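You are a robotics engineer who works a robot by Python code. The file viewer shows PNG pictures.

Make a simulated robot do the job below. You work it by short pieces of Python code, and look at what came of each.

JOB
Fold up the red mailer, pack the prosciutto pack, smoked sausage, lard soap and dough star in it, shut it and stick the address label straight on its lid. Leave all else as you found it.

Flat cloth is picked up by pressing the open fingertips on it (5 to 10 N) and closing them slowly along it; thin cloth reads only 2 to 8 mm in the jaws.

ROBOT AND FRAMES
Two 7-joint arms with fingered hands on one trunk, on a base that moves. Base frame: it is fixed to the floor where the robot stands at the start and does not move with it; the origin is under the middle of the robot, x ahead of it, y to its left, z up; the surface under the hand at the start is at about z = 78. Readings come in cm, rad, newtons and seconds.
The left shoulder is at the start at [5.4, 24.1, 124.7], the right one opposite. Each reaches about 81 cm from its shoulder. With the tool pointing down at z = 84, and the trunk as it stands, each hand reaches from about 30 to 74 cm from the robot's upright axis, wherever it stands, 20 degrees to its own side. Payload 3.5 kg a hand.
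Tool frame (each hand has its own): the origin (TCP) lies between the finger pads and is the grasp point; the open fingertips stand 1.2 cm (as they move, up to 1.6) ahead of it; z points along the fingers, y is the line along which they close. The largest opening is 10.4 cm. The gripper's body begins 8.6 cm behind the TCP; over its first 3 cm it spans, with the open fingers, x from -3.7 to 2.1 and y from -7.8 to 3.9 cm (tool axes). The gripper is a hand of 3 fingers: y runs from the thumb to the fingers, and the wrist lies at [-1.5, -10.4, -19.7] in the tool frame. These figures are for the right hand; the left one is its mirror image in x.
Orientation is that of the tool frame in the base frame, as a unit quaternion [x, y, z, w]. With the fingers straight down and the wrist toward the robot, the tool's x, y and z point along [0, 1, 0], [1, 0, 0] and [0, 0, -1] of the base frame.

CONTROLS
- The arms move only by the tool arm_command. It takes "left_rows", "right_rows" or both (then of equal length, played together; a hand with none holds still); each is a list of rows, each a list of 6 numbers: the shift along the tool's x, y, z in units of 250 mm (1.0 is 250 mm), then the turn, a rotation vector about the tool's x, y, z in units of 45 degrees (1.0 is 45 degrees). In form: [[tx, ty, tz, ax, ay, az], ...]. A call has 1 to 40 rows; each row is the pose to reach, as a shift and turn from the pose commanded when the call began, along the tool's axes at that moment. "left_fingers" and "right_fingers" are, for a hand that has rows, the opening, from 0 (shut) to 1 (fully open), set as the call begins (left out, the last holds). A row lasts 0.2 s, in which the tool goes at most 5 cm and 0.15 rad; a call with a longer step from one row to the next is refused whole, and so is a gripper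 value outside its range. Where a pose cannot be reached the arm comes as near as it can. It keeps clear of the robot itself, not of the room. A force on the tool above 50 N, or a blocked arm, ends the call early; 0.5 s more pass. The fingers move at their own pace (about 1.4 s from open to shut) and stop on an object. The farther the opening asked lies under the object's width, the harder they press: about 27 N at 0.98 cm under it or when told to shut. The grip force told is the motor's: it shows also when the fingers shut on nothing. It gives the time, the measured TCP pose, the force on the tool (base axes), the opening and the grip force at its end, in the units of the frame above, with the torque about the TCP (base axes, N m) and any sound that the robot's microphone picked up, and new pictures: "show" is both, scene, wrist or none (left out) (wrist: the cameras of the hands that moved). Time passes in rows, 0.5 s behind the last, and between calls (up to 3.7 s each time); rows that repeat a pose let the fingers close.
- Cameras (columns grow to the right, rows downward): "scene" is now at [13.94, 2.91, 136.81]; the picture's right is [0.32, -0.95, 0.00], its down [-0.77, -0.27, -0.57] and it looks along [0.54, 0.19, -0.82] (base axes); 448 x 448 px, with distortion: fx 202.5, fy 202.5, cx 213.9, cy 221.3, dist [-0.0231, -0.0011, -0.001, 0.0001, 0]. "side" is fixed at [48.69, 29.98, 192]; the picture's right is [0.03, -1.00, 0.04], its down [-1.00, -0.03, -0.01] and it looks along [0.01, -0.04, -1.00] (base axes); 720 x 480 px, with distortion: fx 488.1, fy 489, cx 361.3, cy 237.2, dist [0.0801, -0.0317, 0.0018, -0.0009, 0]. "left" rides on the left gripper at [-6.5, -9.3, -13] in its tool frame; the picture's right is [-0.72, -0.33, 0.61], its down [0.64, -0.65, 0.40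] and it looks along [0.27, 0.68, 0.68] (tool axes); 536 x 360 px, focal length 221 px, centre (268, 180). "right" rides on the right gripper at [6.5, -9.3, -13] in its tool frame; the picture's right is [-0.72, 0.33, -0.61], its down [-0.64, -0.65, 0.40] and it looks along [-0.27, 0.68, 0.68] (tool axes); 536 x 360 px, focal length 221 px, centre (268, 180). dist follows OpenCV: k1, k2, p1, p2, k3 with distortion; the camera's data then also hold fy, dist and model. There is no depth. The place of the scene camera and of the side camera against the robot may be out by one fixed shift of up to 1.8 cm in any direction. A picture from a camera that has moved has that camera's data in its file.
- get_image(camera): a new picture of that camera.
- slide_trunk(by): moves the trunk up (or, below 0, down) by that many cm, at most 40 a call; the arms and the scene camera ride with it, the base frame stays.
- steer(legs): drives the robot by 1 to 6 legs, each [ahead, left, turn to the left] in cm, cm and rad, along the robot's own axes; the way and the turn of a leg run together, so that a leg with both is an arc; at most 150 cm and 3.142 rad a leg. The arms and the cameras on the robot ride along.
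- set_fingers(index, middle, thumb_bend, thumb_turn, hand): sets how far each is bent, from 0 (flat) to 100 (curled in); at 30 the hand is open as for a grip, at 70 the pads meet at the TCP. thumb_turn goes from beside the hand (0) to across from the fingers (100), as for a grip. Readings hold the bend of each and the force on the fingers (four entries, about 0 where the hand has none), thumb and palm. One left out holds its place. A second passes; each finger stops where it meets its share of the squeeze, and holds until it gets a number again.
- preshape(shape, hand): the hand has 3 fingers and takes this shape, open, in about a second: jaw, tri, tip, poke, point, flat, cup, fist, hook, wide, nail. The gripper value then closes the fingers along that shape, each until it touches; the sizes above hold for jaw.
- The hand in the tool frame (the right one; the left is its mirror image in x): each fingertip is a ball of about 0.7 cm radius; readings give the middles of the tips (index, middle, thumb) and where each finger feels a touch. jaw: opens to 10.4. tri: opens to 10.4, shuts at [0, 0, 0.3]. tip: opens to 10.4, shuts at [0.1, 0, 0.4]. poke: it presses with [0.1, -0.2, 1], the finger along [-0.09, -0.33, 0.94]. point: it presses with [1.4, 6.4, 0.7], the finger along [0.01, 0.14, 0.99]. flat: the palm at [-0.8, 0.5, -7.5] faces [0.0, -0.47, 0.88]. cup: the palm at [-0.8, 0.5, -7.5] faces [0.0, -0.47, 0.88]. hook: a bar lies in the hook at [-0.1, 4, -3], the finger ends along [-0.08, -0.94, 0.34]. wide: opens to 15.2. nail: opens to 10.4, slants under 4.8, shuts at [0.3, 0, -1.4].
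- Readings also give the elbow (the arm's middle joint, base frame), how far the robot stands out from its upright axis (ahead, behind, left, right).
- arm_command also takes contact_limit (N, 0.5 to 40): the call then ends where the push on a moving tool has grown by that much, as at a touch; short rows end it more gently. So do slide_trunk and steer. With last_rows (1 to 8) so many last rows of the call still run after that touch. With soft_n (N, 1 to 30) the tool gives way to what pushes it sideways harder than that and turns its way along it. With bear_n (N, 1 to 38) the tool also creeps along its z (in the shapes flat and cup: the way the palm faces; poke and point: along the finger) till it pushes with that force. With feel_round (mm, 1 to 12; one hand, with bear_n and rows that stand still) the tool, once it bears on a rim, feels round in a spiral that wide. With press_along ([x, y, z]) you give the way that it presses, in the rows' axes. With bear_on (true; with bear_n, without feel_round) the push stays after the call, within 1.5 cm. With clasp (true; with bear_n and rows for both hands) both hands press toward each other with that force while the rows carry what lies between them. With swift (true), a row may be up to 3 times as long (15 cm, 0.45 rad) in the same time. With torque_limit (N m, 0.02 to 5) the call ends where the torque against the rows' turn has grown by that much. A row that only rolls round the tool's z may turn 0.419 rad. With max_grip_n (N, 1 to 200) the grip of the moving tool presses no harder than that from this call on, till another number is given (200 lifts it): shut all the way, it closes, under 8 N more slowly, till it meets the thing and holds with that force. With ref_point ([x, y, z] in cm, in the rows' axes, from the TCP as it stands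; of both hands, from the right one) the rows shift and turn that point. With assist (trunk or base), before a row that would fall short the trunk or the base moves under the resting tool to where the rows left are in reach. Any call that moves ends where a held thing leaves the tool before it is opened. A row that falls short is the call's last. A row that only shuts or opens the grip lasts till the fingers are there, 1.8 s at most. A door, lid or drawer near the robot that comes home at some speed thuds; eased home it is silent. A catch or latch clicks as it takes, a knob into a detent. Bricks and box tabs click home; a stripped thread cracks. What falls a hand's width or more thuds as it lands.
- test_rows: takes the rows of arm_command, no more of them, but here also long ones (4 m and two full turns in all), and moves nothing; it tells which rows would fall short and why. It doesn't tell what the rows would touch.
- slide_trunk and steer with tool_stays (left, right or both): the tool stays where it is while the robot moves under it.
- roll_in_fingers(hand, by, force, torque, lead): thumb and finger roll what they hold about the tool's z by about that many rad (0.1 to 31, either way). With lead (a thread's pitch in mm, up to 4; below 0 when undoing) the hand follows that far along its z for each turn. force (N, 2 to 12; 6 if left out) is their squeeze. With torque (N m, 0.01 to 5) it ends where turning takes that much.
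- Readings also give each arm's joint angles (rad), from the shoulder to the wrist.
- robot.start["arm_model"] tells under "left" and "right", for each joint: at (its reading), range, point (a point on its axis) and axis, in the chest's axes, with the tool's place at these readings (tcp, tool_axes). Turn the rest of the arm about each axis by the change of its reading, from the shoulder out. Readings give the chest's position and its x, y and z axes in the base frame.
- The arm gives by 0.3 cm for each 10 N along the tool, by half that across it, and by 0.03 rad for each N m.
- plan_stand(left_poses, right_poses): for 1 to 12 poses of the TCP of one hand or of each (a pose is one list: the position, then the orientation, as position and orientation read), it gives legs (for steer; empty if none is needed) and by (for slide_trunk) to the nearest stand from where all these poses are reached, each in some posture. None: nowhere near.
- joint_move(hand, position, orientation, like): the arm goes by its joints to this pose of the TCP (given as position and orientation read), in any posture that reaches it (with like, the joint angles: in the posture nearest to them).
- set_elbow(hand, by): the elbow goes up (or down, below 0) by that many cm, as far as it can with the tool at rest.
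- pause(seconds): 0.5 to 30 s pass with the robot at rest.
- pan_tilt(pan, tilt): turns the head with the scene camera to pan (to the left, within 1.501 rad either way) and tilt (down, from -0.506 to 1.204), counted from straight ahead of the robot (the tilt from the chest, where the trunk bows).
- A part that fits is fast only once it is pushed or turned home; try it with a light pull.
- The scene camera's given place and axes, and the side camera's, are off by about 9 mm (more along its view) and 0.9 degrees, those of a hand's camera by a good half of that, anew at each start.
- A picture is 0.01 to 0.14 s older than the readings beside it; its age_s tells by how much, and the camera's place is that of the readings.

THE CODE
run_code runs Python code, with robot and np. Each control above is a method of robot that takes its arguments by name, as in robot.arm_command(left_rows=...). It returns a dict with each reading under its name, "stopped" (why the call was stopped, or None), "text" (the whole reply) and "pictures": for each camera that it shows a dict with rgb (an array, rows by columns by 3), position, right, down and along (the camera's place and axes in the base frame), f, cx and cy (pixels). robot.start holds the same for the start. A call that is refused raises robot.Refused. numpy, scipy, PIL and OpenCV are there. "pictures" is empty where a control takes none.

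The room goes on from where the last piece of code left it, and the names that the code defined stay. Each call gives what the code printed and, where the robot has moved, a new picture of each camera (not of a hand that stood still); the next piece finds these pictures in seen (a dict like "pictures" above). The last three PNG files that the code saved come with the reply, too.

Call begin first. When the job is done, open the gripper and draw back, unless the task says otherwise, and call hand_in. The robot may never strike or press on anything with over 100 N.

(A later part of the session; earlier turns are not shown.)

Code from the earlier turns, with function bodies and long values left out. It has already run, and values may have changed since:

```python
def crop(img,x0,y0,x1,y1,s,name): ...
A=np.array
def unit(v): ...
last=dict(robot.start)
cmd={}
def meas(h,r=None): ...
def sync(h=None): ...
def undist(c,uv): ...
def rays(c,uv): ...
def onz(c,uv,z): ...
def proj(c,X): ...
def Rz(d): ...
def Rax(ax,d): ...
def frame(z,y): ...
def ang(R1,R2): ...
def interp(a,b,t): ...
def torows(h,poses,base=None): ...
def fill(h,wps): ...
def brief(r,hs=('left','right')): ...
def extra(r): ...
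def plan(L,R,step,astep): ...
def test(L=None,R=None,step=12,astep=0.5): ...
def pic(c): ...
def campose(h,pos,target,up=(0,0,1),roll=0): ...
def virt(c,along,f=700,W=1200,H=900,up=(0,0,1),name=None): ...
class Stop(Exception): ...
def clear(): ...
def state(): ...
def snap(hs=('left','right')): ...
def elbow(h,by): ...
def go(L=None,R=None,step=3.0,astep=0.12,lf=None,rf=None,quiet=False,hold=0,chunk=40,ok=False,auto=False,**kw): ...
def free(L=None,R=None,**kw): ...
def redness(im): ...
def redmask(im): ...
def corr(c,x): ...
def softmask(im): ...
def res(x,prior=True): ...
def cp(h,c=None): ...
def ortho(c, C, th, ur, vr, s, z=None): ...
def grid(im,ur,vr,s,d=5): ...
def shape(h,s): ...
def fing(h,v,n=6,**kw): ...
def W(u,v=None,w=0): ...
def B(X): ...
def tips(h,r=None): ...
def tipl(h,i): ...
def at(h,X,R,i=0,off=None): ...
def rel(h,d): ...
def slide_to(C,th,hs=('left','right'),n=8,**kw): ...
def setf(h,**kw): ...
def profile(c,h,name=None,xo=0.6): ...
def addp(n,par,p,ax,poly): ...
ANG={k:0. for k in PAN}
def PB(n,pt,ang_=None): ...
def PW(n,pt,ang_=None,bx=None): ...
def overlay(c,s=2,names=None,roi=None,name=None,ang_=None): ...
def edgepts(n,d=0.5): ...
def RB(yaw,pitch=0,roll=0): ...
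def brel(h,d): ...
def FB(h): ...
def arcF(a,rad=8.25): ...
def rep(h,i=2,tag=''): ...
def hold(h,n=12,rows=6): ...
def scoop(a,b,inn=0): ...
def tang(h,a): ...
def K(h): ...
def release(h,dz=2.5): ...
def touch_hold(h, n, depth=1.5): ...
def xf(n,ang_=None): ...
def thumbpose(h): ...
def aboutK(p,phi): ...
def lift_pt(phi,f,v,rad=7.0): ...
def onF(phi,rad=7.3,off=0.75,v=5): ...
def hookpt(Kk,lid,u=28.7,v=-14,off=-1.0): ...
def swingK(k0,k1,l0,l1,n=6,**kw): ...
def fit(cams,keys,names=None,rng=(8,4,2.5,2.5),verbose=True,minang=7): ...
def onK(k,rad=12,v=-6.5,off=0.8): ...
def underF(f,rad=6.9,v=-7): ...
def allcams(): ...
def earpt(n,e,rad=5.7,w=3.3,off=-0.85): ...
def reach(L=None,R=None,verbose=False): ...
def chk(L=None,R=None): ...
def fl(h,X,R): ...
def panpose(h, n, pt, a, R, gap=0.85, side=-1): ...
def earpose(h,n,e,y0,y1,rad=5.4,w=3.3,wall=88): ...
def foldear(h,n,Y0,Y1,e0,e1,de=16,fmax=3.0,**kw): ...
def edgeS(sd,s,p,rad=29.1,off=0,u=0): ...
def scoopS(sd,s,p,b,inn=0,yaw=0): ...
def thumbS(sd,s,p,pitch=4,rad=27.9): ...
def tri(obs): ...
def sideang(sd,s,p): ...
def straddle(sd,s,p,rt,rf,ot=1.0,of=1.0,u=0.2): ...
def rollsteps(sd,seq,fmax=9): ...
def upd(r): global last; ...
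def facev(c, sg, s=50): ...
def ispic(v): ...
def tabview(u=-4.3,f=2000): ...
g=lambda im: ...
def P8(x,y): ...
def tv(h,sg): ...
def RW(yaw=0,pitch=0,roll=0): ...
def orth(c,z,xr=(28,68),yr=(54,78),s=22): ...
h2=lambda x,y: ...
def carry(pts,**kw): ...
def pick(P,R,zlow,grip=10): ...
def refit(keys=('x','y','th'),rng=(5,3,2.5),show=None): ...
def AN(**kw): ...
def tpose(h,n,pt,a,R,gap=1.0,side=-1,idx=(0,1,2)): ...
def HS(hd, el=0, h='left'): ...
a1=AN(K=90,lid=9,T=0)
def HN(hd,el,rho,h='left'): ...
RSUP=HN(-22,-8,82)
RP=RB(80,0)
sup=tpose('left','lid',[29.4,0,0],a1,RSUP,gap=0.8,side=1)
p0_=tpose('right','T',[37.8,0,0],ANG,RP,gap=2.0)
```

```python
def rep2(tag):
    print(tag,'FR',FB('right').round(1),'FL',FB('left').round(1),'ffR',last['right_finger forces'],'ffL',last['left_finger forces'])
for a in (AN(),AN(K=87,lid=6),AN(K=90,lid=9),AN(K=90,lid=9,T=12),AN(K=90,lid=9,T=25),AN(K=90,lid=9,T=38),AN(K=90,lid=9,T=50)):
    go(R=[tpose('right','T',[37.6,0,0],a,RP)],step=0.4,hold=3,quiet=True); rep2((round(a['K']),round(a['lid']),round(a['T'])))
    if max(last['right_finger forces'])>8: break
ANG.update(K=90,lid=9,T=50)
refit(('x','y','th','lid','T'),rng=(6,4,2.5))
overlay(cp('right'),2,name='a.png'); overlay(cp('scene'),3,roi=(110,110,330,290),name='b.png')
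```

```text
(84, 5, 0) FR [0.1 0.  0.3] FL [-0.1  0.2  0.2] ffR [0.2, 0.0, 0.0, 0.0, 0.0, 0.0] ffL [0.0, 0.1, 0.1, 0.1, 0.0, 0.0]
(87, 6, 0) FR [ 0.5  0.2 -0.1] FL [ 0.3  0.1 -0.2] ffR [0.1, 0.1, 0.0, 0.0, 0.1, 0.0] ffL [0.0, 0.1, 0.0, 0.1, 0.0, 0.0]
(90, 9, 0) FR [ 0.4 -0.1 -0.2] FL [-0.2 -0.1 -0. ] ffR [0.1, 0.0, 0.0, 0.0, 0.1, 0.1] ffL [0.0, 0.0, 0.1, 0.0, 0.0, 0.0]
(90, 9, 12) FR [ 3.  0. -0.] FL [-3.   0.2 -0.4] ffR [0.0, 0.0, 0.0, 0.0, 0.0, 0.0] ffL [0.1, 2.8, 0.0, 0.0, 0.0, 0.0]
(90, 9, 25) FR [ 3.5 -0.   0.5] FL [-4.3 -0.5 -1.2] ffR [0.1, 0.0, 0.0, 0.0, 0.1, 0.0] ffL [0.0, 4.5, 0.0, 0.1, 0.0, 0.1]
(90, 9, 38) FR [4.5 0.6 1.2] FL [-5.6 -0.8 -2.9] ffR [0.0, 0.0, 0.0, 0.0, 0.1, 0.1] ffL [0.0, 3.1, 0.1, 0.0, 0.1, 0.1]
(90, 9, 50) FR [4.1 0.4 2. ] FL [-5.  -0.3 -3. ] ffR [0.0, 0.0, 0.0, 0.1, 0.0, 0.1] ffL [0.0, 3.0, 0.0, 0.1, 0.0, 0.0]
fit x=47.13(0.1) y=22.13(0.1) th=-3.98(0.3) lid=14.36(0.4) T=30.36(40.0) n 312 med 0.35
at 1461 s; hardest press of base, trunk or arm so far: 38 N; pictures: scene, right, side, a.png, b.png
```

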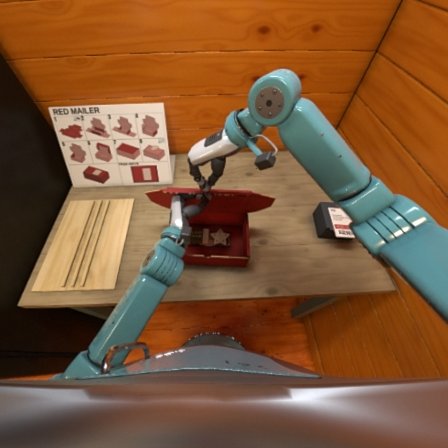

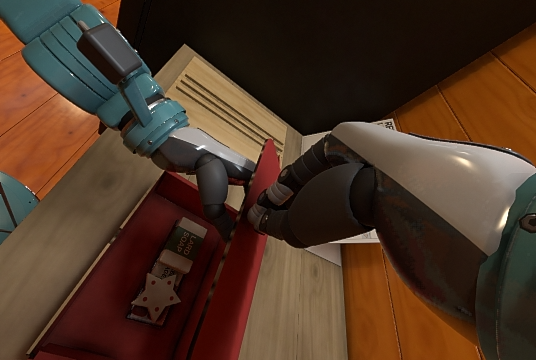

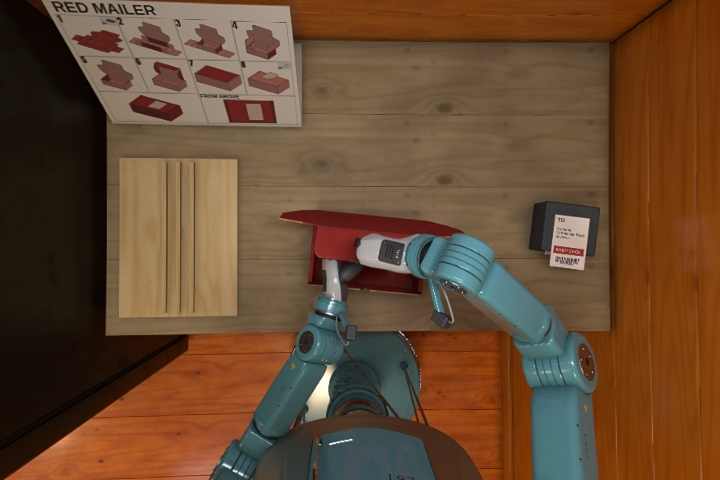

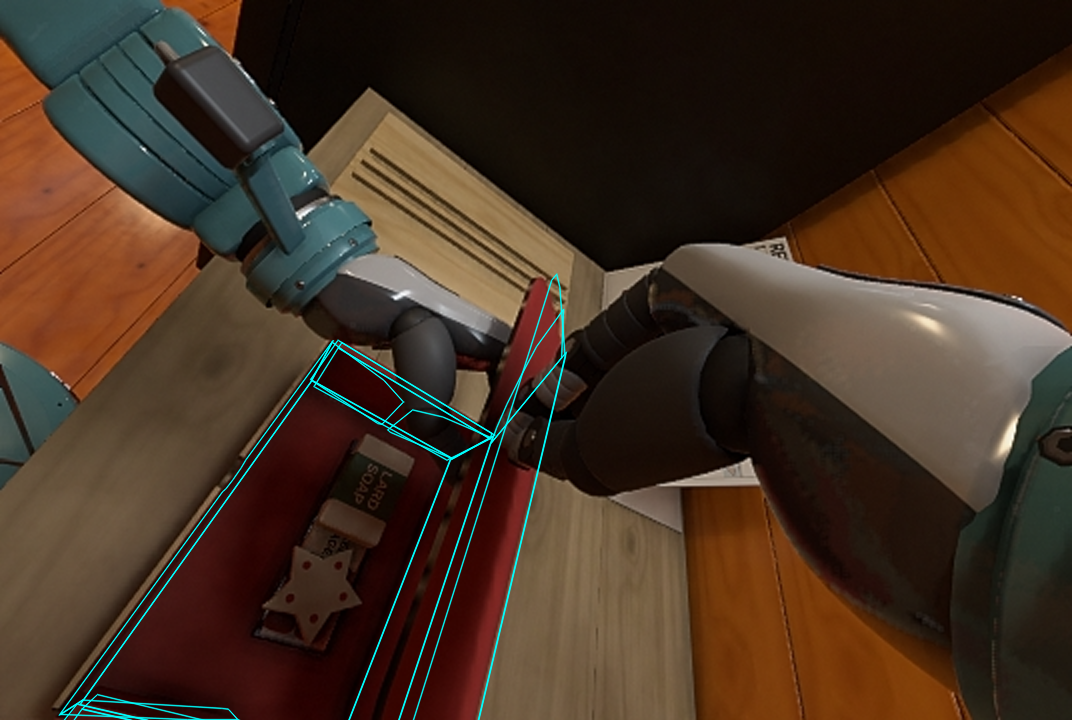

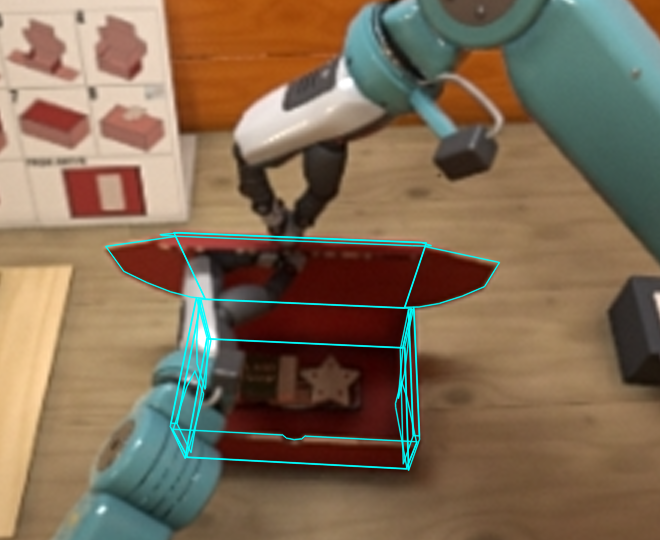

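```python
def gapto(h,n,a,side=-1):
    Rn,t=xf(n,a); return (((B(tips(h))-t)@Rn)[:,2]*side).round(2),((B(tips(h))-t)@Rn)[:,:2].round(1).tolist()
for T in (35,40,45,50): print(T,gapto('right','T',AN(T=T)))
print(gapto('left','lid',ANG,1))
LID=ANG['lid']; RSUP=cmd['left'][1]
for T,rs in ((55,29.0),(65,28.2),(75,27.4)):
    a=AN(lid=LID,T=T)
    go(L=[tpose('left','lid',[rs,0,0],a,RSUP,gap=0.8,side=1)],R=[tpose('right','T',[37.6,0,0],a,RP)],step=0.3,hold=3,quiet=True); rep2(T)
ANG['T']=75
refit(('x','y','th','lid','T'),rng=(6,4,2.5))
overlay(cp('right'),2,name='a.png'); overlay(cp('scene'),3,roi=(110,110,330,290),name='b.png')
```

```text
35 (array([0.57, 1.77, 1.31]), [[38.2, 0.3], [36.9, 0.1], [37.7, -0.1]])
40 (array([1.15, 2.23, 1.84]), [[38.1, 0.3], [36.7, 0.1], [37.5, -0.1]])
45 (array([1.72, 2.68, 2.36]), [[38.0, 0.3], [36.5, 0.1], [37.4, -0.1]])
50 (array([2.28, 3.11, 2.86]), [[37.8, 0.3], [36.3, 0.1], [37.1, -0.1]])
(array([0.89, 1.76, 1.61]), [[30.3, -0.0], [28.9, 0.2], [29.8, -0.1]])
55 FR [2.5 0.7 3.2] FL [-4.3 -0.4  0. ] ffR [0.0, 0.0, 0.1, 0.0, 0.0, 0.1] ffL [0.0, 2.2, 0.0, 0.0, 0.1, 0.0]
65 FR [2.1 0.4 3.1] FL [-4.2 -0.5  1. ] ffR [0.0, 0.0, 0.0, 0.0, 0.0, 0.0] ffL [0.1, 2.3, 0.0, 0.1, 0.0, 0.0]
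75 FR [1.4 0.2 3.2] FL [-2.7 -0.1 -0.1] ffR [0.1, 0.1, 0.0, 0.0, 0.1, 0.1] ffL [0.1, 2.1, 0.0, 0.0, 0.0, 0.1]
fit x=47.13(0.1) y=22.38(0.1) th=-3.73(0.3) lid=14.72(0.4) T=71.05(5.8) n 348 med 0.31
at 1466 s; hardest press of base, trunk or arm so far: 38 N; pictures: scene, right, left, side, a.png, b.png
```

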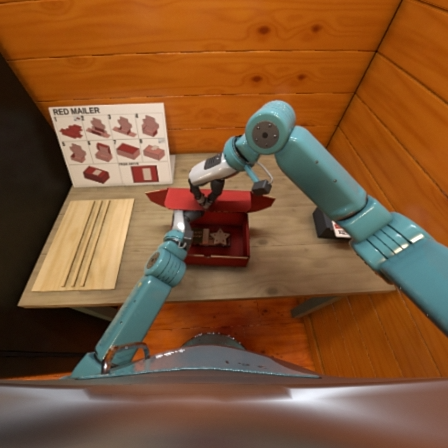

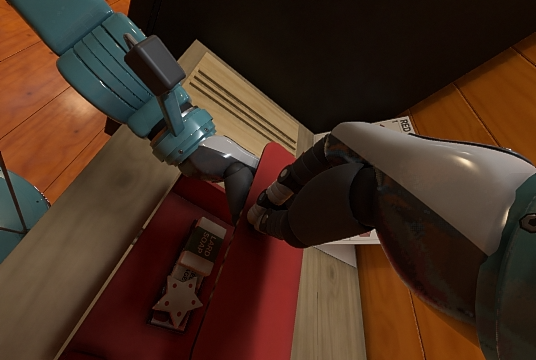

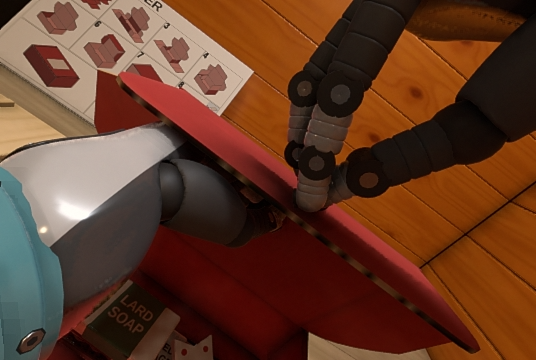

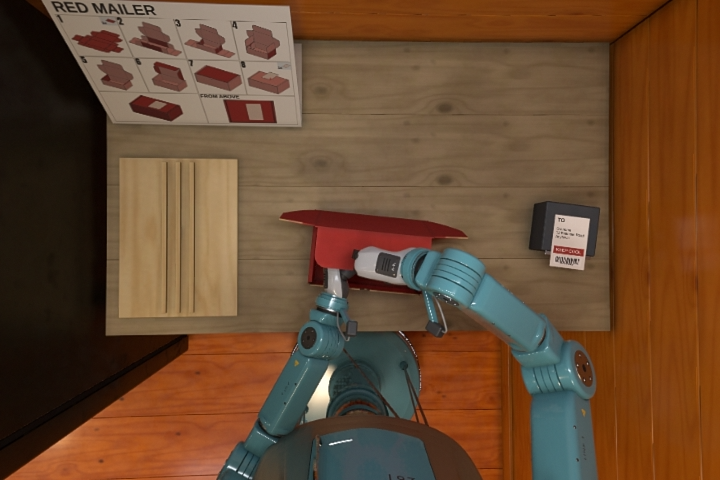

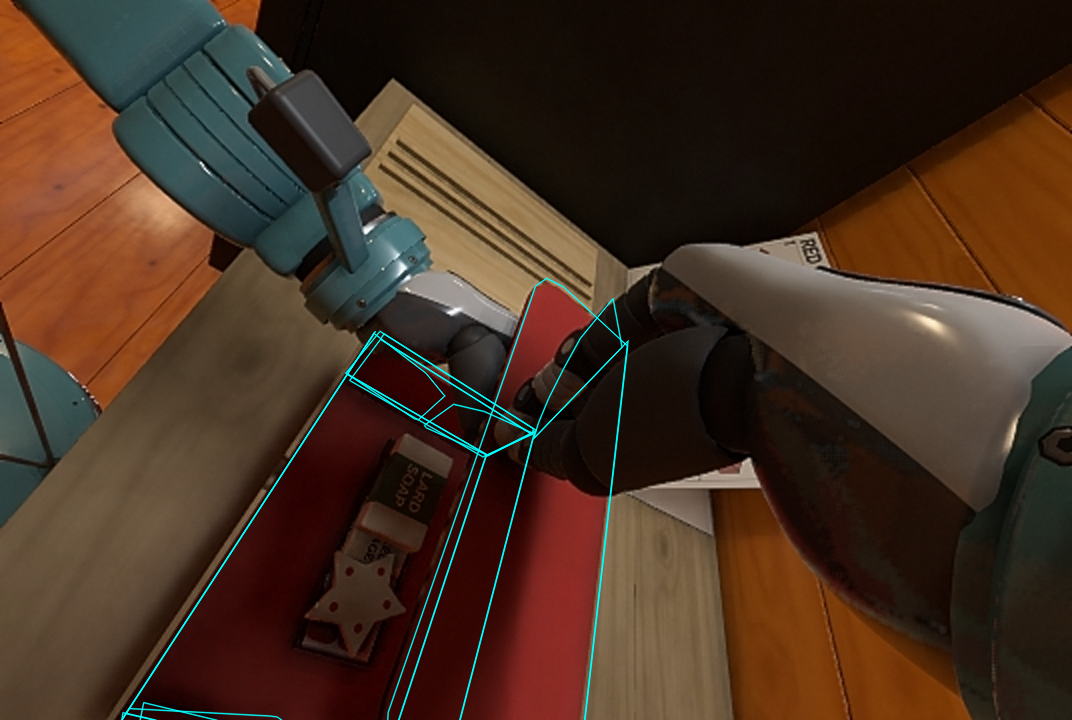

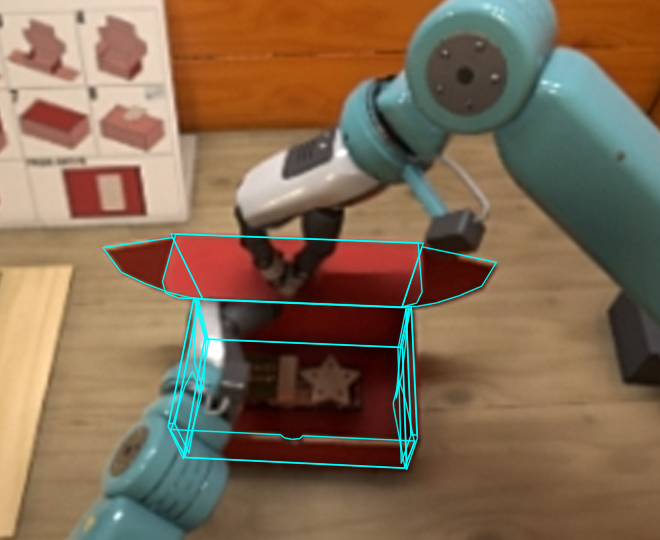

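```python
LID=14.5
print(reach(L=[tpose('left','lid',[23.3,0,0],AN(lid=LID),RSUP,gap=0.8,side=1)]))
for T,rs in ((80,26.2),(88,24.8),(96,23.8),(104,23.2)):
    a=AN(lid=LID,T=T)
    go(L=[tpose('left','lid',[rs,0,0],a,RSUP,gap=0.8,side=1)],R=[tpose('right','T',[37.2,0,0],a,RP)],step=0.3,hold=3,quiet=True); rep2(T)
ANG['T']=102
upd(robot.pause(seconds=4)); rep2('held')
refit(('x','y','th','lid','T'),rng=(6,4,2.5))
overlay(cp('right'),2,name='a.png'); overlay(cp('scene'),3,roi=(110,110,330,290),name='b.png')
```

```text
True
80 FR [-1.  -1.6  3.1] FL [-0.7 -0.  -0.5] ffR [0.0, 0.0, 0.0, 0.0, 0.1, 0.1] ffL [0.0, 1.0, 0.1, 0.0, 0.0, 0.0]
88 FR [ 0.3 -0.1  3.9] FL [-2.3  0.1  0.3] ffR [0.1, 0.0, 0.0, 0.0, 0.0, 0.0] ffL [0.0, 2.3, 0.1, 0.0, 0.1, 0.0]
96 FR [ 0.6 -0.1  4.3] FL [-2.8 -0.1  0.5] ffR [0.0, 0.1, 0.1, 0.0, 0.0, 0.0] ffL [0.1, 2.3, 0.0, 0.1, 0.0, 0.1]
104 FR [-0.2 -0.2  3.9] FL [-1.8  0.1  0.5] ffR [0.0, 0.2, 0.0, 0.0, 0.0, 0.0] ffL [0.0, 1.3, 0.0, 0.0, 0.1, 0.0]
held FR [-0.2 -0.5  3.8] FL [-1.4  0.3 -0. ] ffR [0.1, 0.0, 0.1, 0.0, 0.0, 0.1] ffL [0.0, 1.2, 0.1, 0.0, 0.0, 0.0]
fit x=47.15(0.1) y=22.40(0.1) th=-3.84(0.3) lid=14.38(0.4) T=64.30(38.9) n 370 med 0.33
at 1476 s; hardest press of base, trunk or arm so far: 38 N; pictures: scene, right, left, side, a.png, b.png
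```

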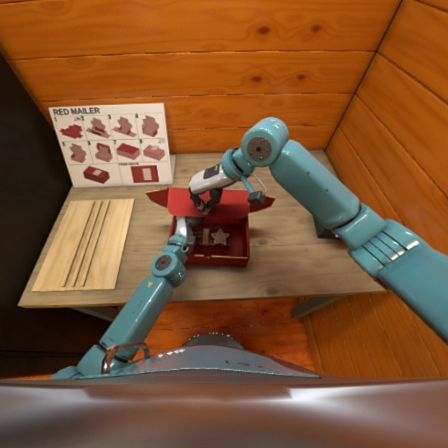

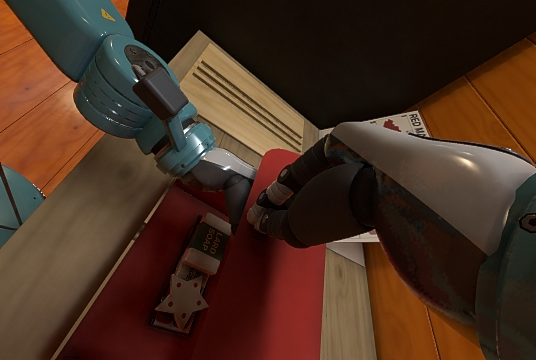

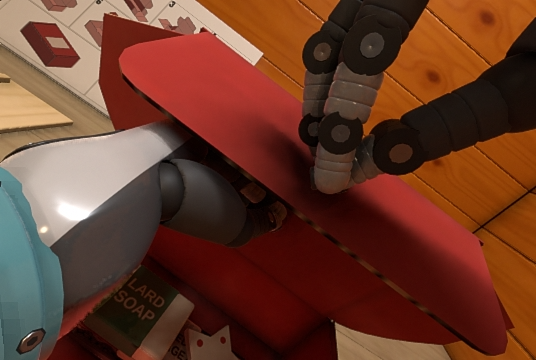

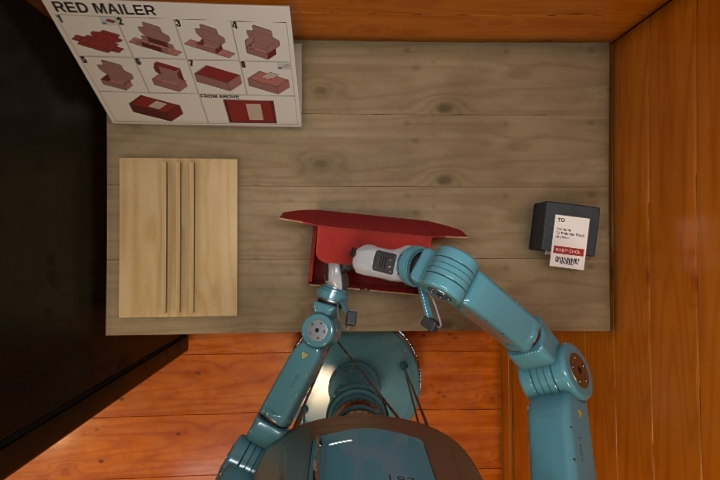

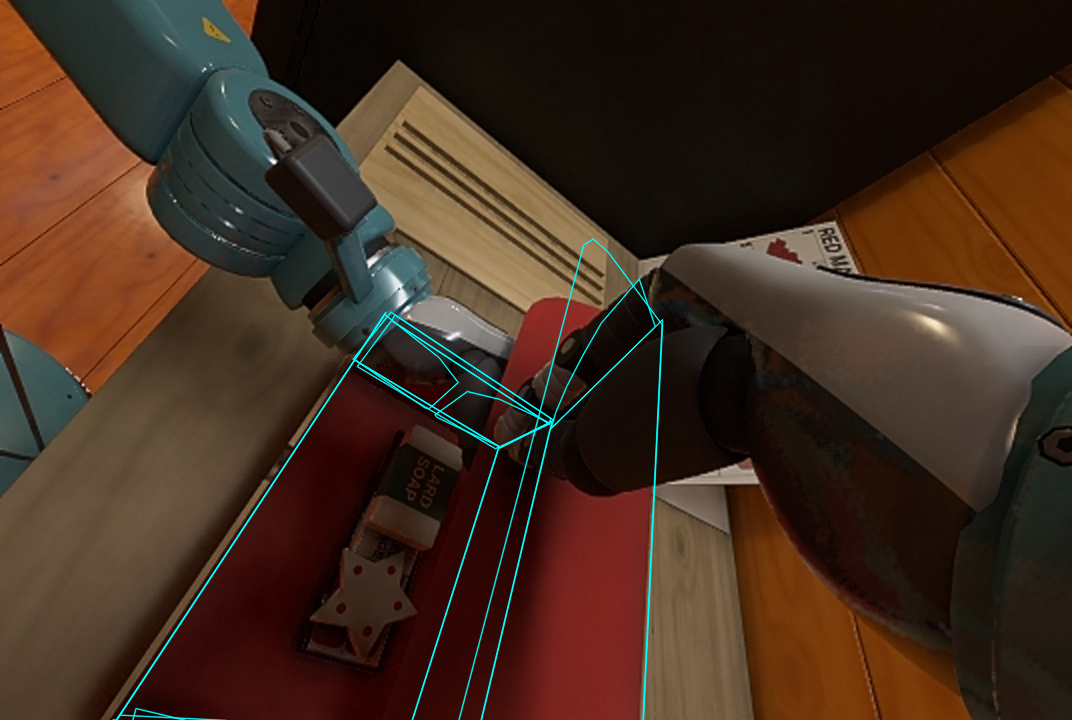

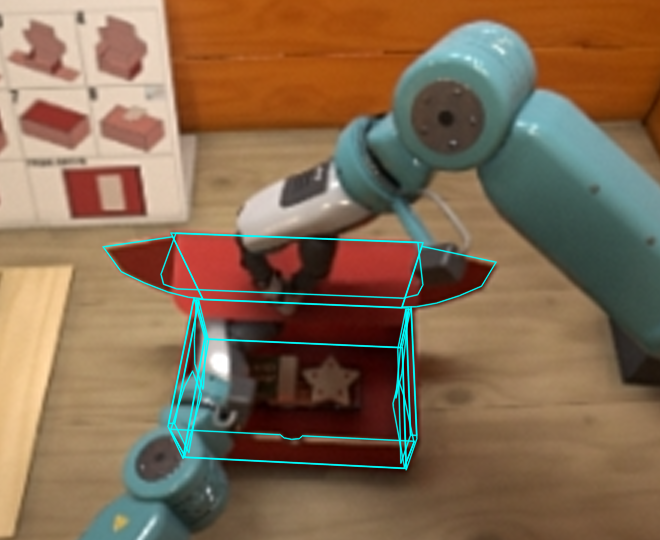

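```python
go(R=[brel('right',[0,0,5])],step=0.5,quiet=True); rep2('up')
free(R=[(W(-2,-6,30),RP),(W(-3,-20,24),RB(60))],quiet=True)
go(L=[brel('left',[-3,2,0]),brel('left',[-7,10,1])],step=1.0,quiet=True); rep2('out')
free(L=[(W(-6,19,19),RB(-40,10))],quiet=True)
ANG.update(T=78,lid=8,K=88)
cams=allcams()
fit([cams[0],cams[2]],['x','y','th','K','lid'],rng=(6,4,2.5))
fit(cams,['T'],names=['T'],rng=(12,6,3))
overlay(cams[1],2,name='a.png'); overlay(cams[3],2,name='b.png'); overlay(cams[0],4,roi=(250,170,490,320),name='c.png'); state()
```

```text
up FR [0.6 0.7 0.2] FL [-0.7  0.4  0.2] ffR [0.0, 0.0, 0.1, 0.1, 0.0, 0.0] ffL [0.0, 0.0, 0.1, 0.1, 0.0, 0.0]
right elbow [17.73, -19.77, 107.84] [29.48  8.82] None
out FR [-0.1 -0.3 -0.3] FL [0.6 0.4 0.9] ffR [0.0, 0.0, 0.1, 0.0, 0.1, 0.0] ffL [0.0, 0.0, 0.0, 0.0, 0.0, 0.0]
left elbow [6.65, 66.87, 107.04] [6.78 8.82] None
left elbow [8.7, 69.77, 110.84] [3.88 8.82] None
left elbow [10.06, 70.22, 111.84] [3.38 8.82] None
left elbow [11.45, 68.79, 110.47] [4.88 8.82] None
fit x=47.20(0.1) y=22.28(0.1) th=-3.96(0.4) K=87.62(3.3) lid=5.89(5.0) n 386 med 0.28
fit T=75.43(0.8) n 157 med 0.25
left [42.5  41.62 97.25] z [ 0.13 -0.12 -0.98] y [ 0.71 -0.68  0.18] elb [11.45, 68.79, 110.47] q [0.264, 0.892, -0.433, 2.152, 0.958, -0.967, -0.056] jaw 0.0
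right [ 42.8    2.78 102.23] z [ 0. -0. -1.] y [ 0.56  0.83 -0.  ] elb [17.87, -19.67, 108.09] q [0.487, 0.658, -0.305, 2.091, 1.089, -1.532, -0.269] jaw 0.01
clear [4.88 8.82] chest [3.14, 22.06, 129.52]
at 1495 s; hardest press of base, trunk or arm so far: 38 N; pictures: scene, right, left, side, a.png, b.png, c.png
```

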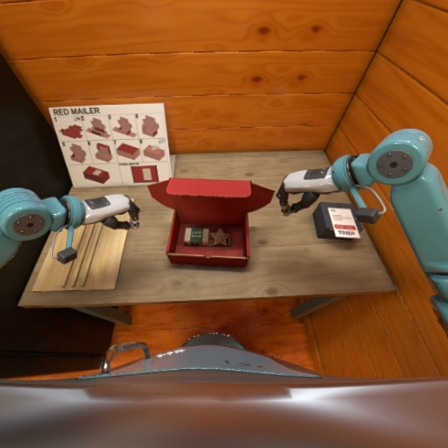

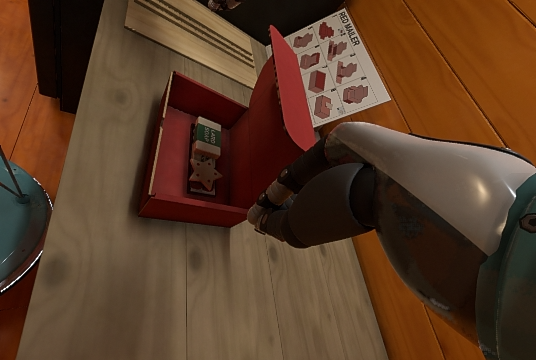

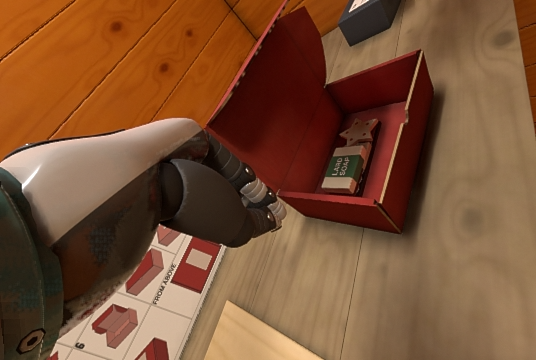

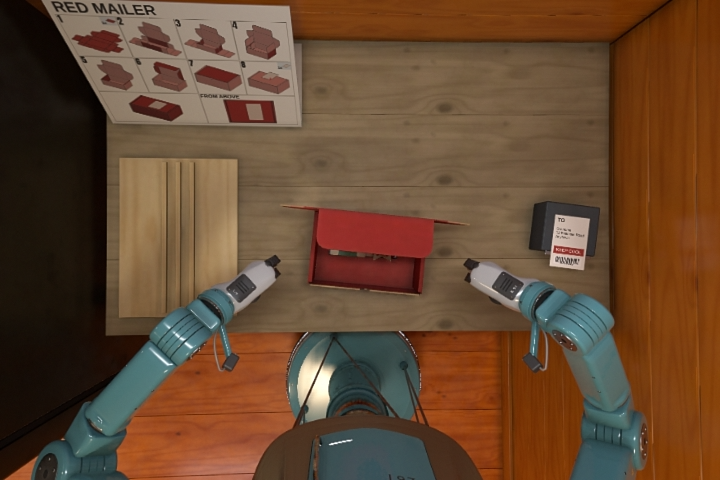

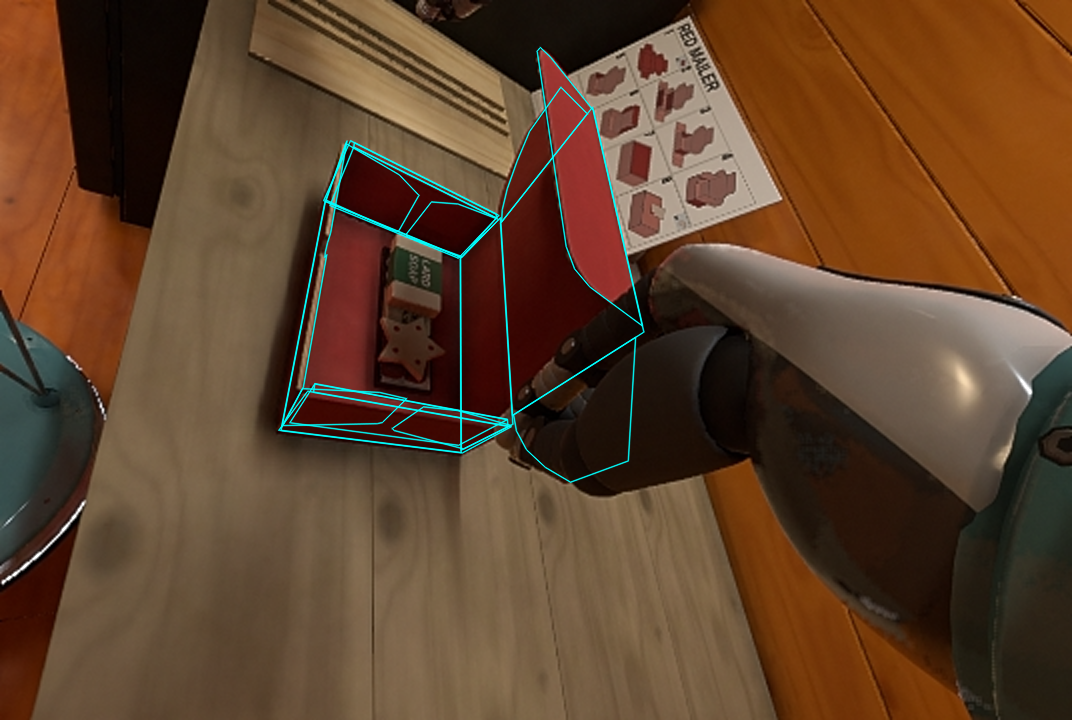

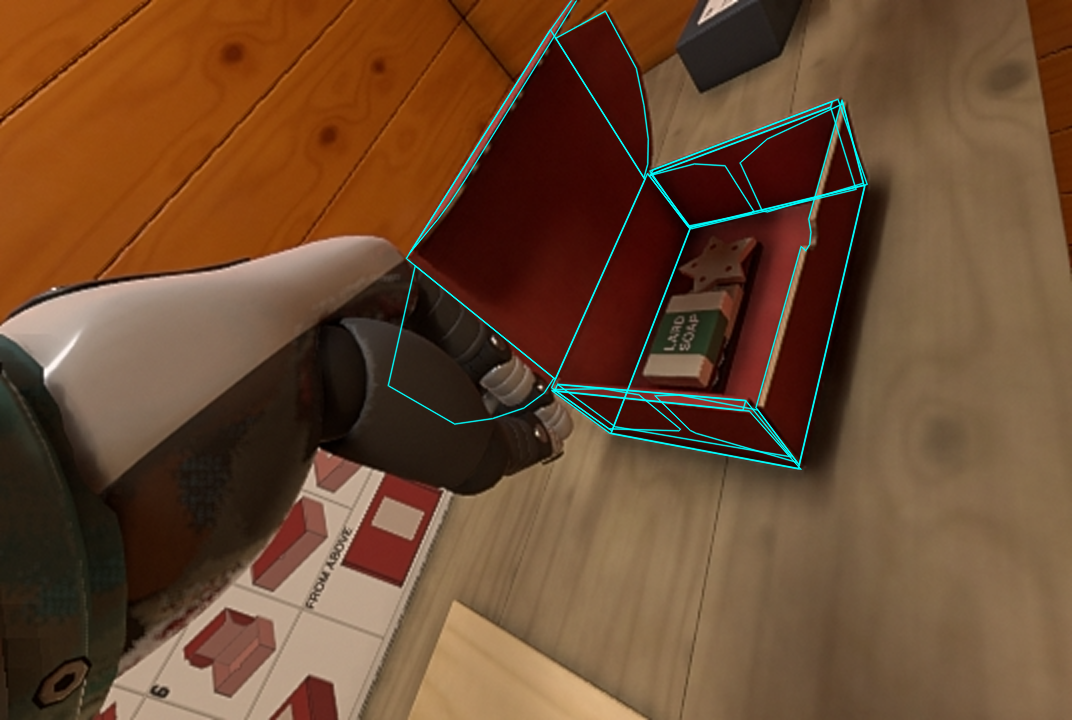

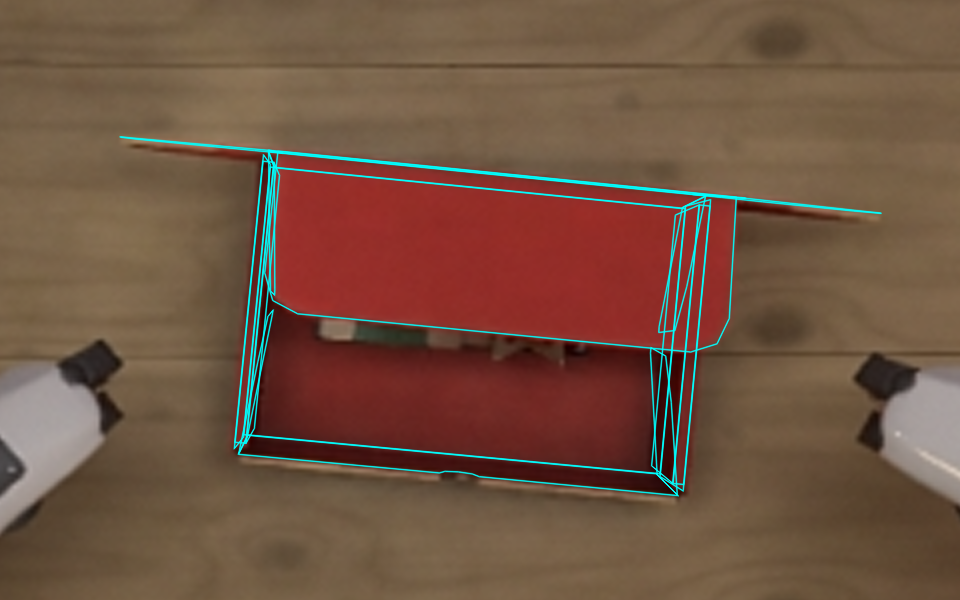

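```python
elbow('left',-9)
r=upd(robot.slide_trunk(by=-4)); sync('left'); sync('right'); elbow('left',-5); elbow('right',-4); state()
def flappose(sd,phi,lid=None,d=6.1,r=7.3,yaw=80,pitch=35,gap=1.0):
    sg=1 if sd=='L' else -1; h='left' if sd=='L' else 'right'
    a=AN(**{'D'+sd:phi}); 
    if lid is not None: a['lid']=lid
    return tpose(h,'D'+sd,[16.1+r,sg*(11.25+d),0],a,RB(-sg*yaw,pitch),gap=gap)
for yw,pt in ((85,35),(75,35),(75,20)):
    ps=[flappose('L',ph,yaw=yw,pitch=pt) for ph in (0,50,97)]
    print(yw,pt,B(ps[0][0]).round(1),reach(L=[(W(4,25,19),ps[0][1]),(W(11,24,16),ps[0][1])]+ps))
print(reach(R=[(W(-5,0,13),RB(90)),(W(-4.8,2,1.3),RB(90))]))
```

```text
left elbow [9.72, 57.32, 101.6] [17.68  8.82] None
left elbow [9.54, 58.37, 97.85] [16.08  4.92] None
right elbow [17.95, -19.81, 104.07] [15.98  8.62] None
left [42.36 41.62 93.24] z [ 0.12 -0.12 -0.98] y [ 0.71 -0.69  0.17] elb [9.81, 58.83, 97.98] q [0.122, 0.436, -0.031, 2.185, 0.859, -1.382, -0.38] jaw 0.0
right [42.91  2.71 98.25] z [-0. -0. -1.] y [ 0.56  0.83 -0.  ] elb [17.95, -19.81, 104.07] q [0.489, 0.663, -0.29, 2.114, 1.098, -1.539, -0.26] jaw 0.01
clear [15.98  8.62] chest [4.13, 21.97, 125.52]
left hand would fall short: row 3, 4 (row 3: the arm is stretched; short by 4.3 cm and 0.0 rad; another posture of the arm reaches the last pose; with assist the robot looks for a place from which the rows are in reach)
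85 35 [ 9.3 17.5 15.8] False
left hand would fall short: row 3 (row 3: the arm is stretched; short by 0.5 cm and 0.0 rad; another posture of the arm reaches the last pose; with assist the robot looks for a place from which the rows are in reach)
75 35 [ 9.2 17.5 15.8] False
75 20 [ 9.3 17.5 15.9] True
True
at 1499 s; hardest press of base, trunk or arm so far: 38 N; pictures: scene, right, left, side
```

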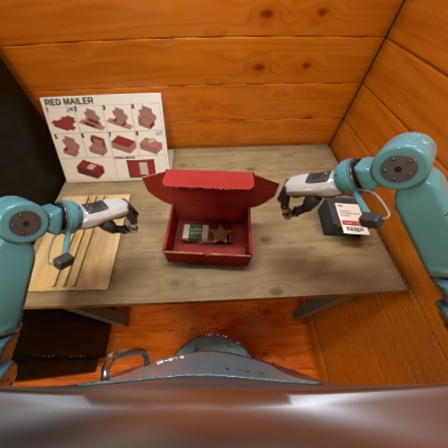

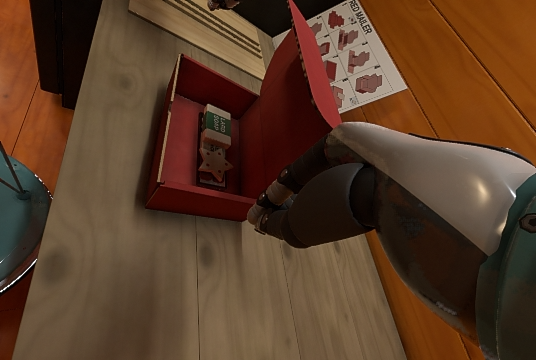

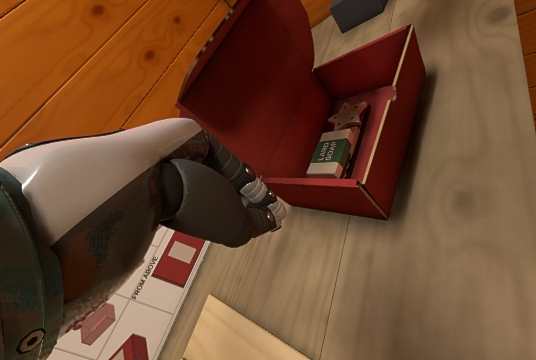

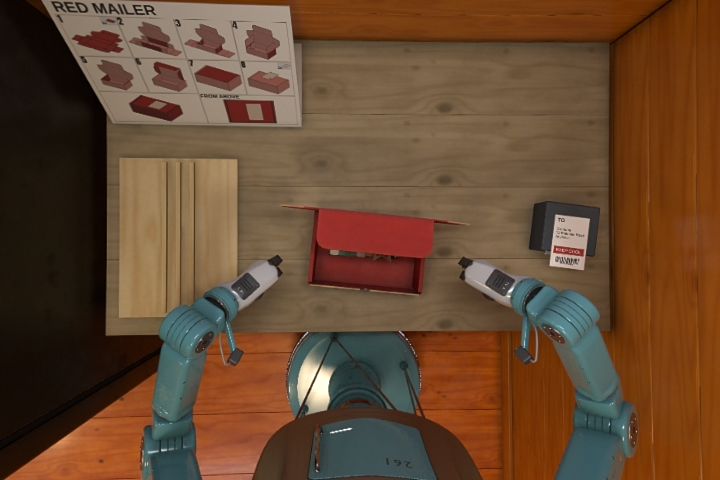

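```python
r=upd(robot.steer(legs=[[3,0,0]])); sync('left'); sync('right'); print(r['robot x, y, heading'],r['stopped'])
shape('right','poke'); upd(robot.pause(seconds=1)); print(last['right_bend'],last['right_fingertips'])
refit(('x','y','th'))
RH=RB(45,6)
hp=at('right',W(-4.3,1.0,1.2),RH,0); print(B(hp[0]),B(hp[0]+RH@A([-1.5,-10.4,-19.7])))
chk(R=[(hp[0]+[-3,-10,12],RH),(hp[0]+[-0.5,0,11],RH),hp])
free(R=[(hp[0]+[-3,-10,12],RH),(hp[0]+[-0.5,0,10],RH)],quiet=True); state()
```

```text
[3.48, 21.88, 0.007] None
right poke bend [69.0, 90.0, 100.0, 89.0] tips [[0.13, 0.42, 0.43], [-0.92, -0.33, -4.22], [1.38, 0.23, -3.81]] w 0.01
[71.0, 93.0, 100.0, 100.0] [[0.27, -0.01, 0.31], [-0.89, -0.34, -4.69], [0.61, -0.31, -4.08]]
fit x=47.17(0.1) y=22.17(0.1) th=-3.67(0.4) n 406 med 0.28
[-4.12  0.79  1.51] [-11.83  -9.04  20.01]
left [45.46 41.78 93.33] z [ 0.12 -0.12 -0.98] y [ 0.71 -0.69  0.17] elb [12.64, 59.11, 98.18] q [0.12, 0.436, -0.031, 2.185, 0.857, -1.379, -0.382] jaw 0.0
right [42.44 23.24 89.85] z [ 0.08  0.07 -0.99] y [0.75 0.66 0.11] elb [18.38, -6.08, 96.72] q [0.333, 0.199, -0.775, 2.084, 0.211, -1.356, 0.185] poke 0.01
clear [16.02 23.08] chest [7.0, 22.07, 125.64]
at 1506 s; hardest press of base, trunk or arm so far: 38 N; pictures: scene, right, left, side
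```

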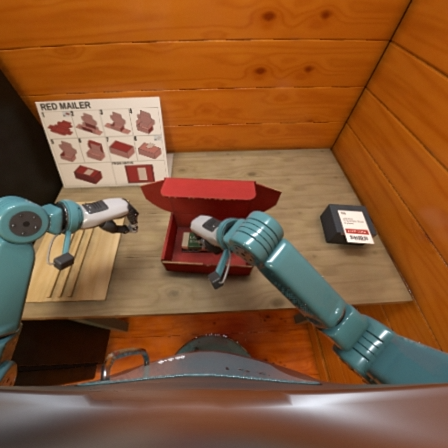

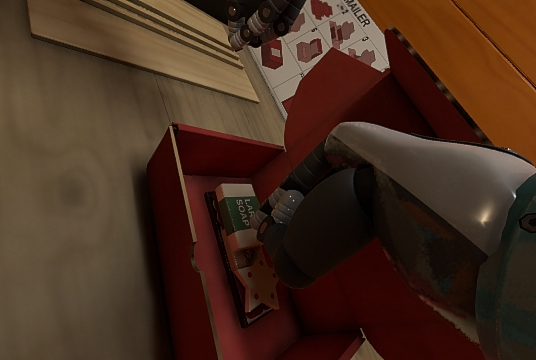

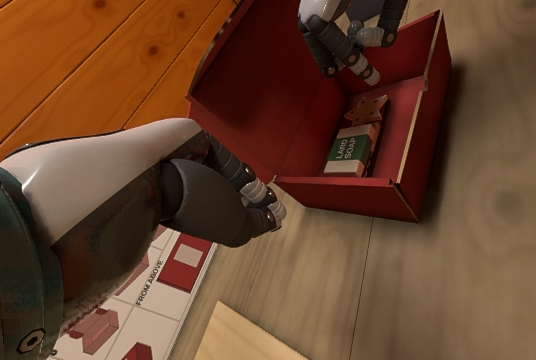

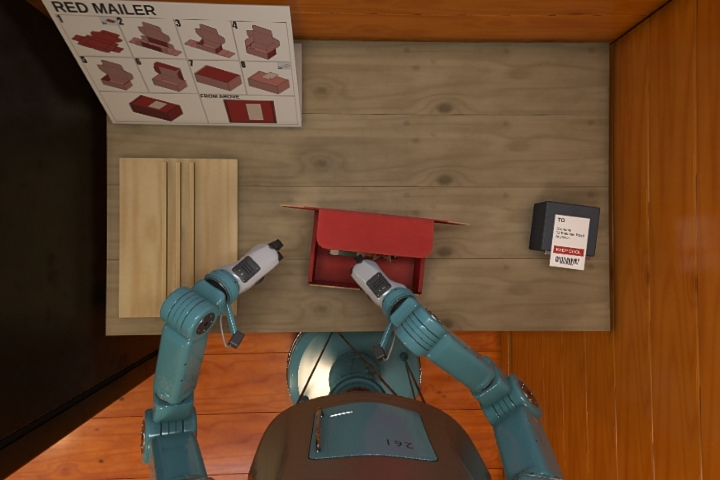

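```python
r=go(R=[hp],step=0.4,contact_limit=2.0,hold=2); print(B(tips('right')),last['right_finger forces'],FB('right'))
```

```text
t=1511.0 STOP:stopped in row 21 (right hand): the force on the tool changed by as much as was asked; the commanded pose now lies on the row's line, as far along as the tool got | R p=[42.97 23.34 82.28] F=[0.2 0.5 1.9] w=0.01 ff=[0.  0.  0.  0.  0.9 0.1] ERR 2.45/0.003
   > stopped in row 21 (right hand): the force on the tool changed by as much as was asked; the commanded pose now lies on the row's line, as far along as the tool got
[[-4.44  1.1   3.64]
 [-4.23 -0.33  8.58]
 [-5.23  0.8   7.98]] [0.0, 0.0, 0.0, 0.0, 0.9, 0.1] [0.17 0.51 1.9 ]
at 1511 s; hardest press of base, trunk or arm so far: 38 N; pictures: scene, right, side
```

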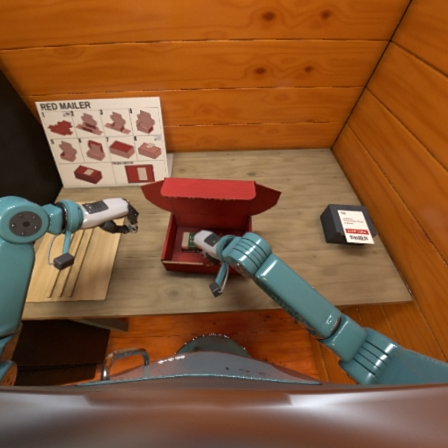

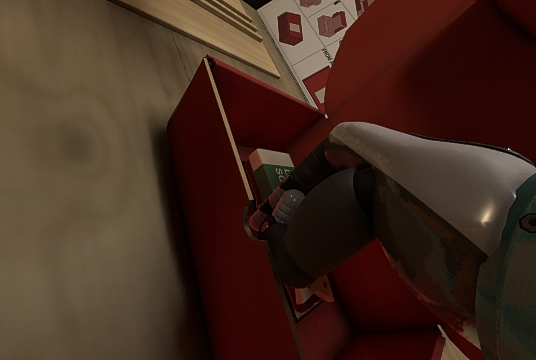

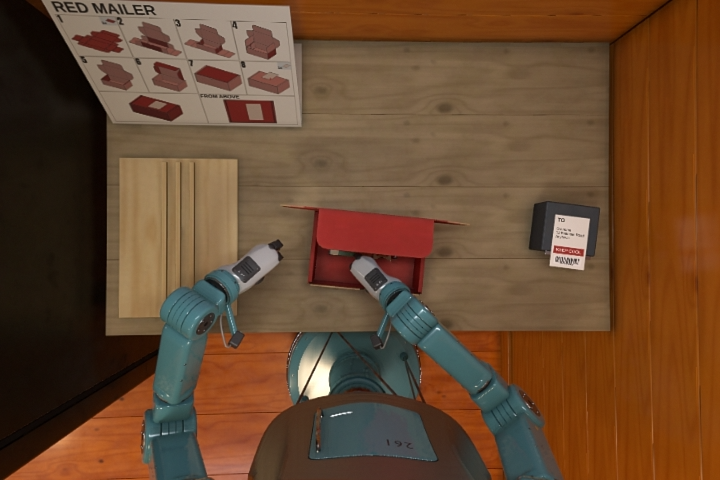

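```python
go(R=[brel('right',[0,0,7])],step=1.0,quiet=True)
RH=RB(78,20)
hp=at('right',W(-4.4,5.0,1.2),RH,0); print(B(hp[0]),B(hp[0]+RH@A([-1.5,-10.4,-19.7])))
chk(R=[(hp[0]+[-2.5,-3,9.5],RH),(hp[0]+[0,0,4.5],RH),hp])
free(R=[(hp[0]+[-2.5,-3,9.5],RH),(hp[0]+[-0.5,-1,8],RH)],quiet=True); state()
r=go(R=[(hp[0]+[0,0,5],RH),hp],step=0.4,contact_limit=2.0,hold=2); print(B(tips('right')),last['right_finger forces'],FB('right'))
```

```text
[-4.16  4.85  1.49] [ -6.12 -11.61  16.45]
left [45.47 41.8  93.32] z [ 0.12 -0.12 -0.98] y [ 0.71 -0.69  0.17] elb [12.64, 59.11, 98.18] q [0.12, 0.436, -0.031, 2.185, 0.857, -1.379, -0.382] jaw 0.0
right [42.86 26.14 87.72] z [ 0.09  0.32 -0.94] y [0.26 0.91 0.34] elb [22.48, -12.09, 99.99] q [0.522, 0.412, -0.918, 1.829, 0.977, -0.826, -0.452] poke 0.01
clear [16.02 16.98] chest [7.02, 22.1, 125.64]
t=1520.7 | R p=[43.28 27.06 79.85] F=[-1.   0.3 -0.5] w=0.01 ff=[0.1 0.  0.1 0.  0.  0.1]
[[-4.44  4.78  1.23]
 [-3.72  2.58  5.82]
 [-5.14  3.12  5.26]] [0.1, 0.0, 0.1, 0.0, 0.0, 0.1] [ 0.32  0.04 -0.12]
at 1521 s; hardest press of base, trunk or arm so far: 38 N; pictures: scene, right, side
```

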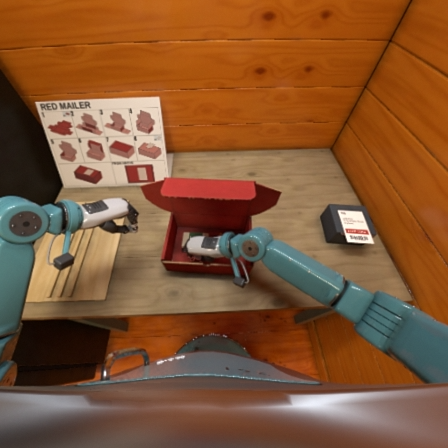

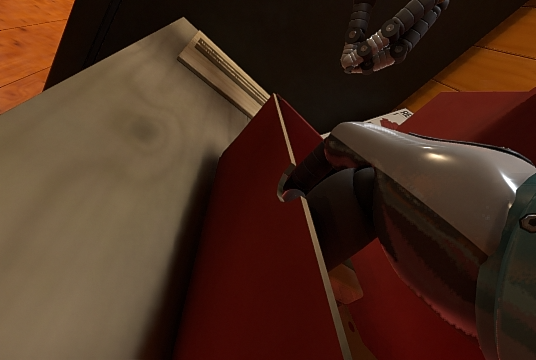

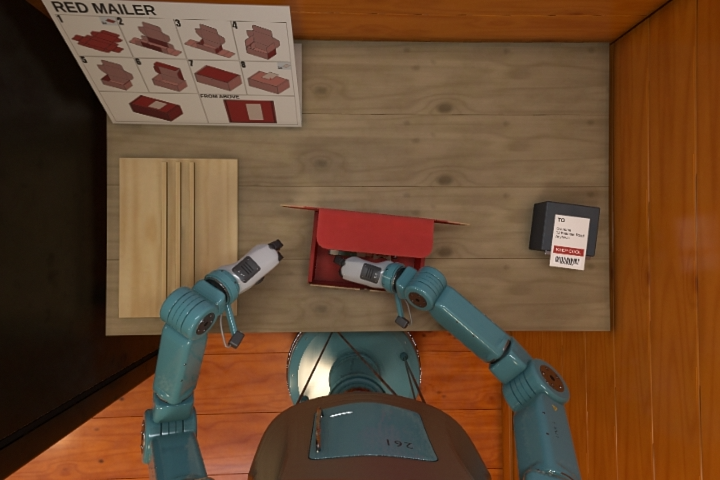

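```python
touch_hold('right',18); print(B(tips('right')),last['right_finger forces'])
refit(('x','y','th'))
FY,FPt=78,30
pl=flappose('L',0,yaw=FY,pitch=FPt,gap=1.8)
chk(L=[(W(4,24,18),pl[1]),(W(10.5,23,16.5),pl[1]),pl,flappose('L',50,yaw=FY,pitch=FPt),flappose('L',97,yaw=FY,pitch=FPt)])
free(L=[(W(2,24,18),pl[1]),(W(10.5,23,16.5),pl[1])],quiet=True)
go(L=[pl],step=1,hold=2,quiet=True); rep2('behind'); state()
```

```text
t=1522.9 | R p=[43.36 27.38 79.2 ] F=[-2.5 -3.5 18.4] w=0.01 ff=[19.   0.   0.   0.   0.1  0. ] ERR 0.63/0.011
[[-4.38  5.11  0.58]
 [-3.68  2.84  5.14]
 [-5.09  3.4   4.58]] [19.0, 0.0, 0.0, 0.0, 0.1, 0.0]
fit x=47.20(0.1) y=22.34(0.1) th=-4.02(0.4) n 383 med 0.31
behind FR [-2.7  2.8 18.2] FL [-0.2 -0.  -0.1] ffR [16.8, 0.0, 0.1, 0.1, 0.0, 0.0] ffL [0.0, 0.0, 0.0, 0.0, 0.0, 0.0]
left [58.4  39.22 94.29] z [ 0.07 -0.49 -0.87] y [ 0.12 -0.86  0.5 ] elb [29.32, 55.7, 105.18] q [0.789, 0.339, -0.161, 1.018, 1.525, -1.536, -1.417] jaw 0.0
right [43.34 27.56 79.23] z [ 0.1   0.34 -0.94] y [0.26 0.9  0.35] elb [21.71, -9.48, 98.98] q [0.492, 0.328, -0.993, 1.51, 1.134, -0.609, -0.754] poke 0.01
clear [18.52 19.18] chest [6.88, 22.03, 125.45]
at 1530 s; hardest press of base, trunk or arm so far: 38 N; pictures: scene, right, left, side
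```

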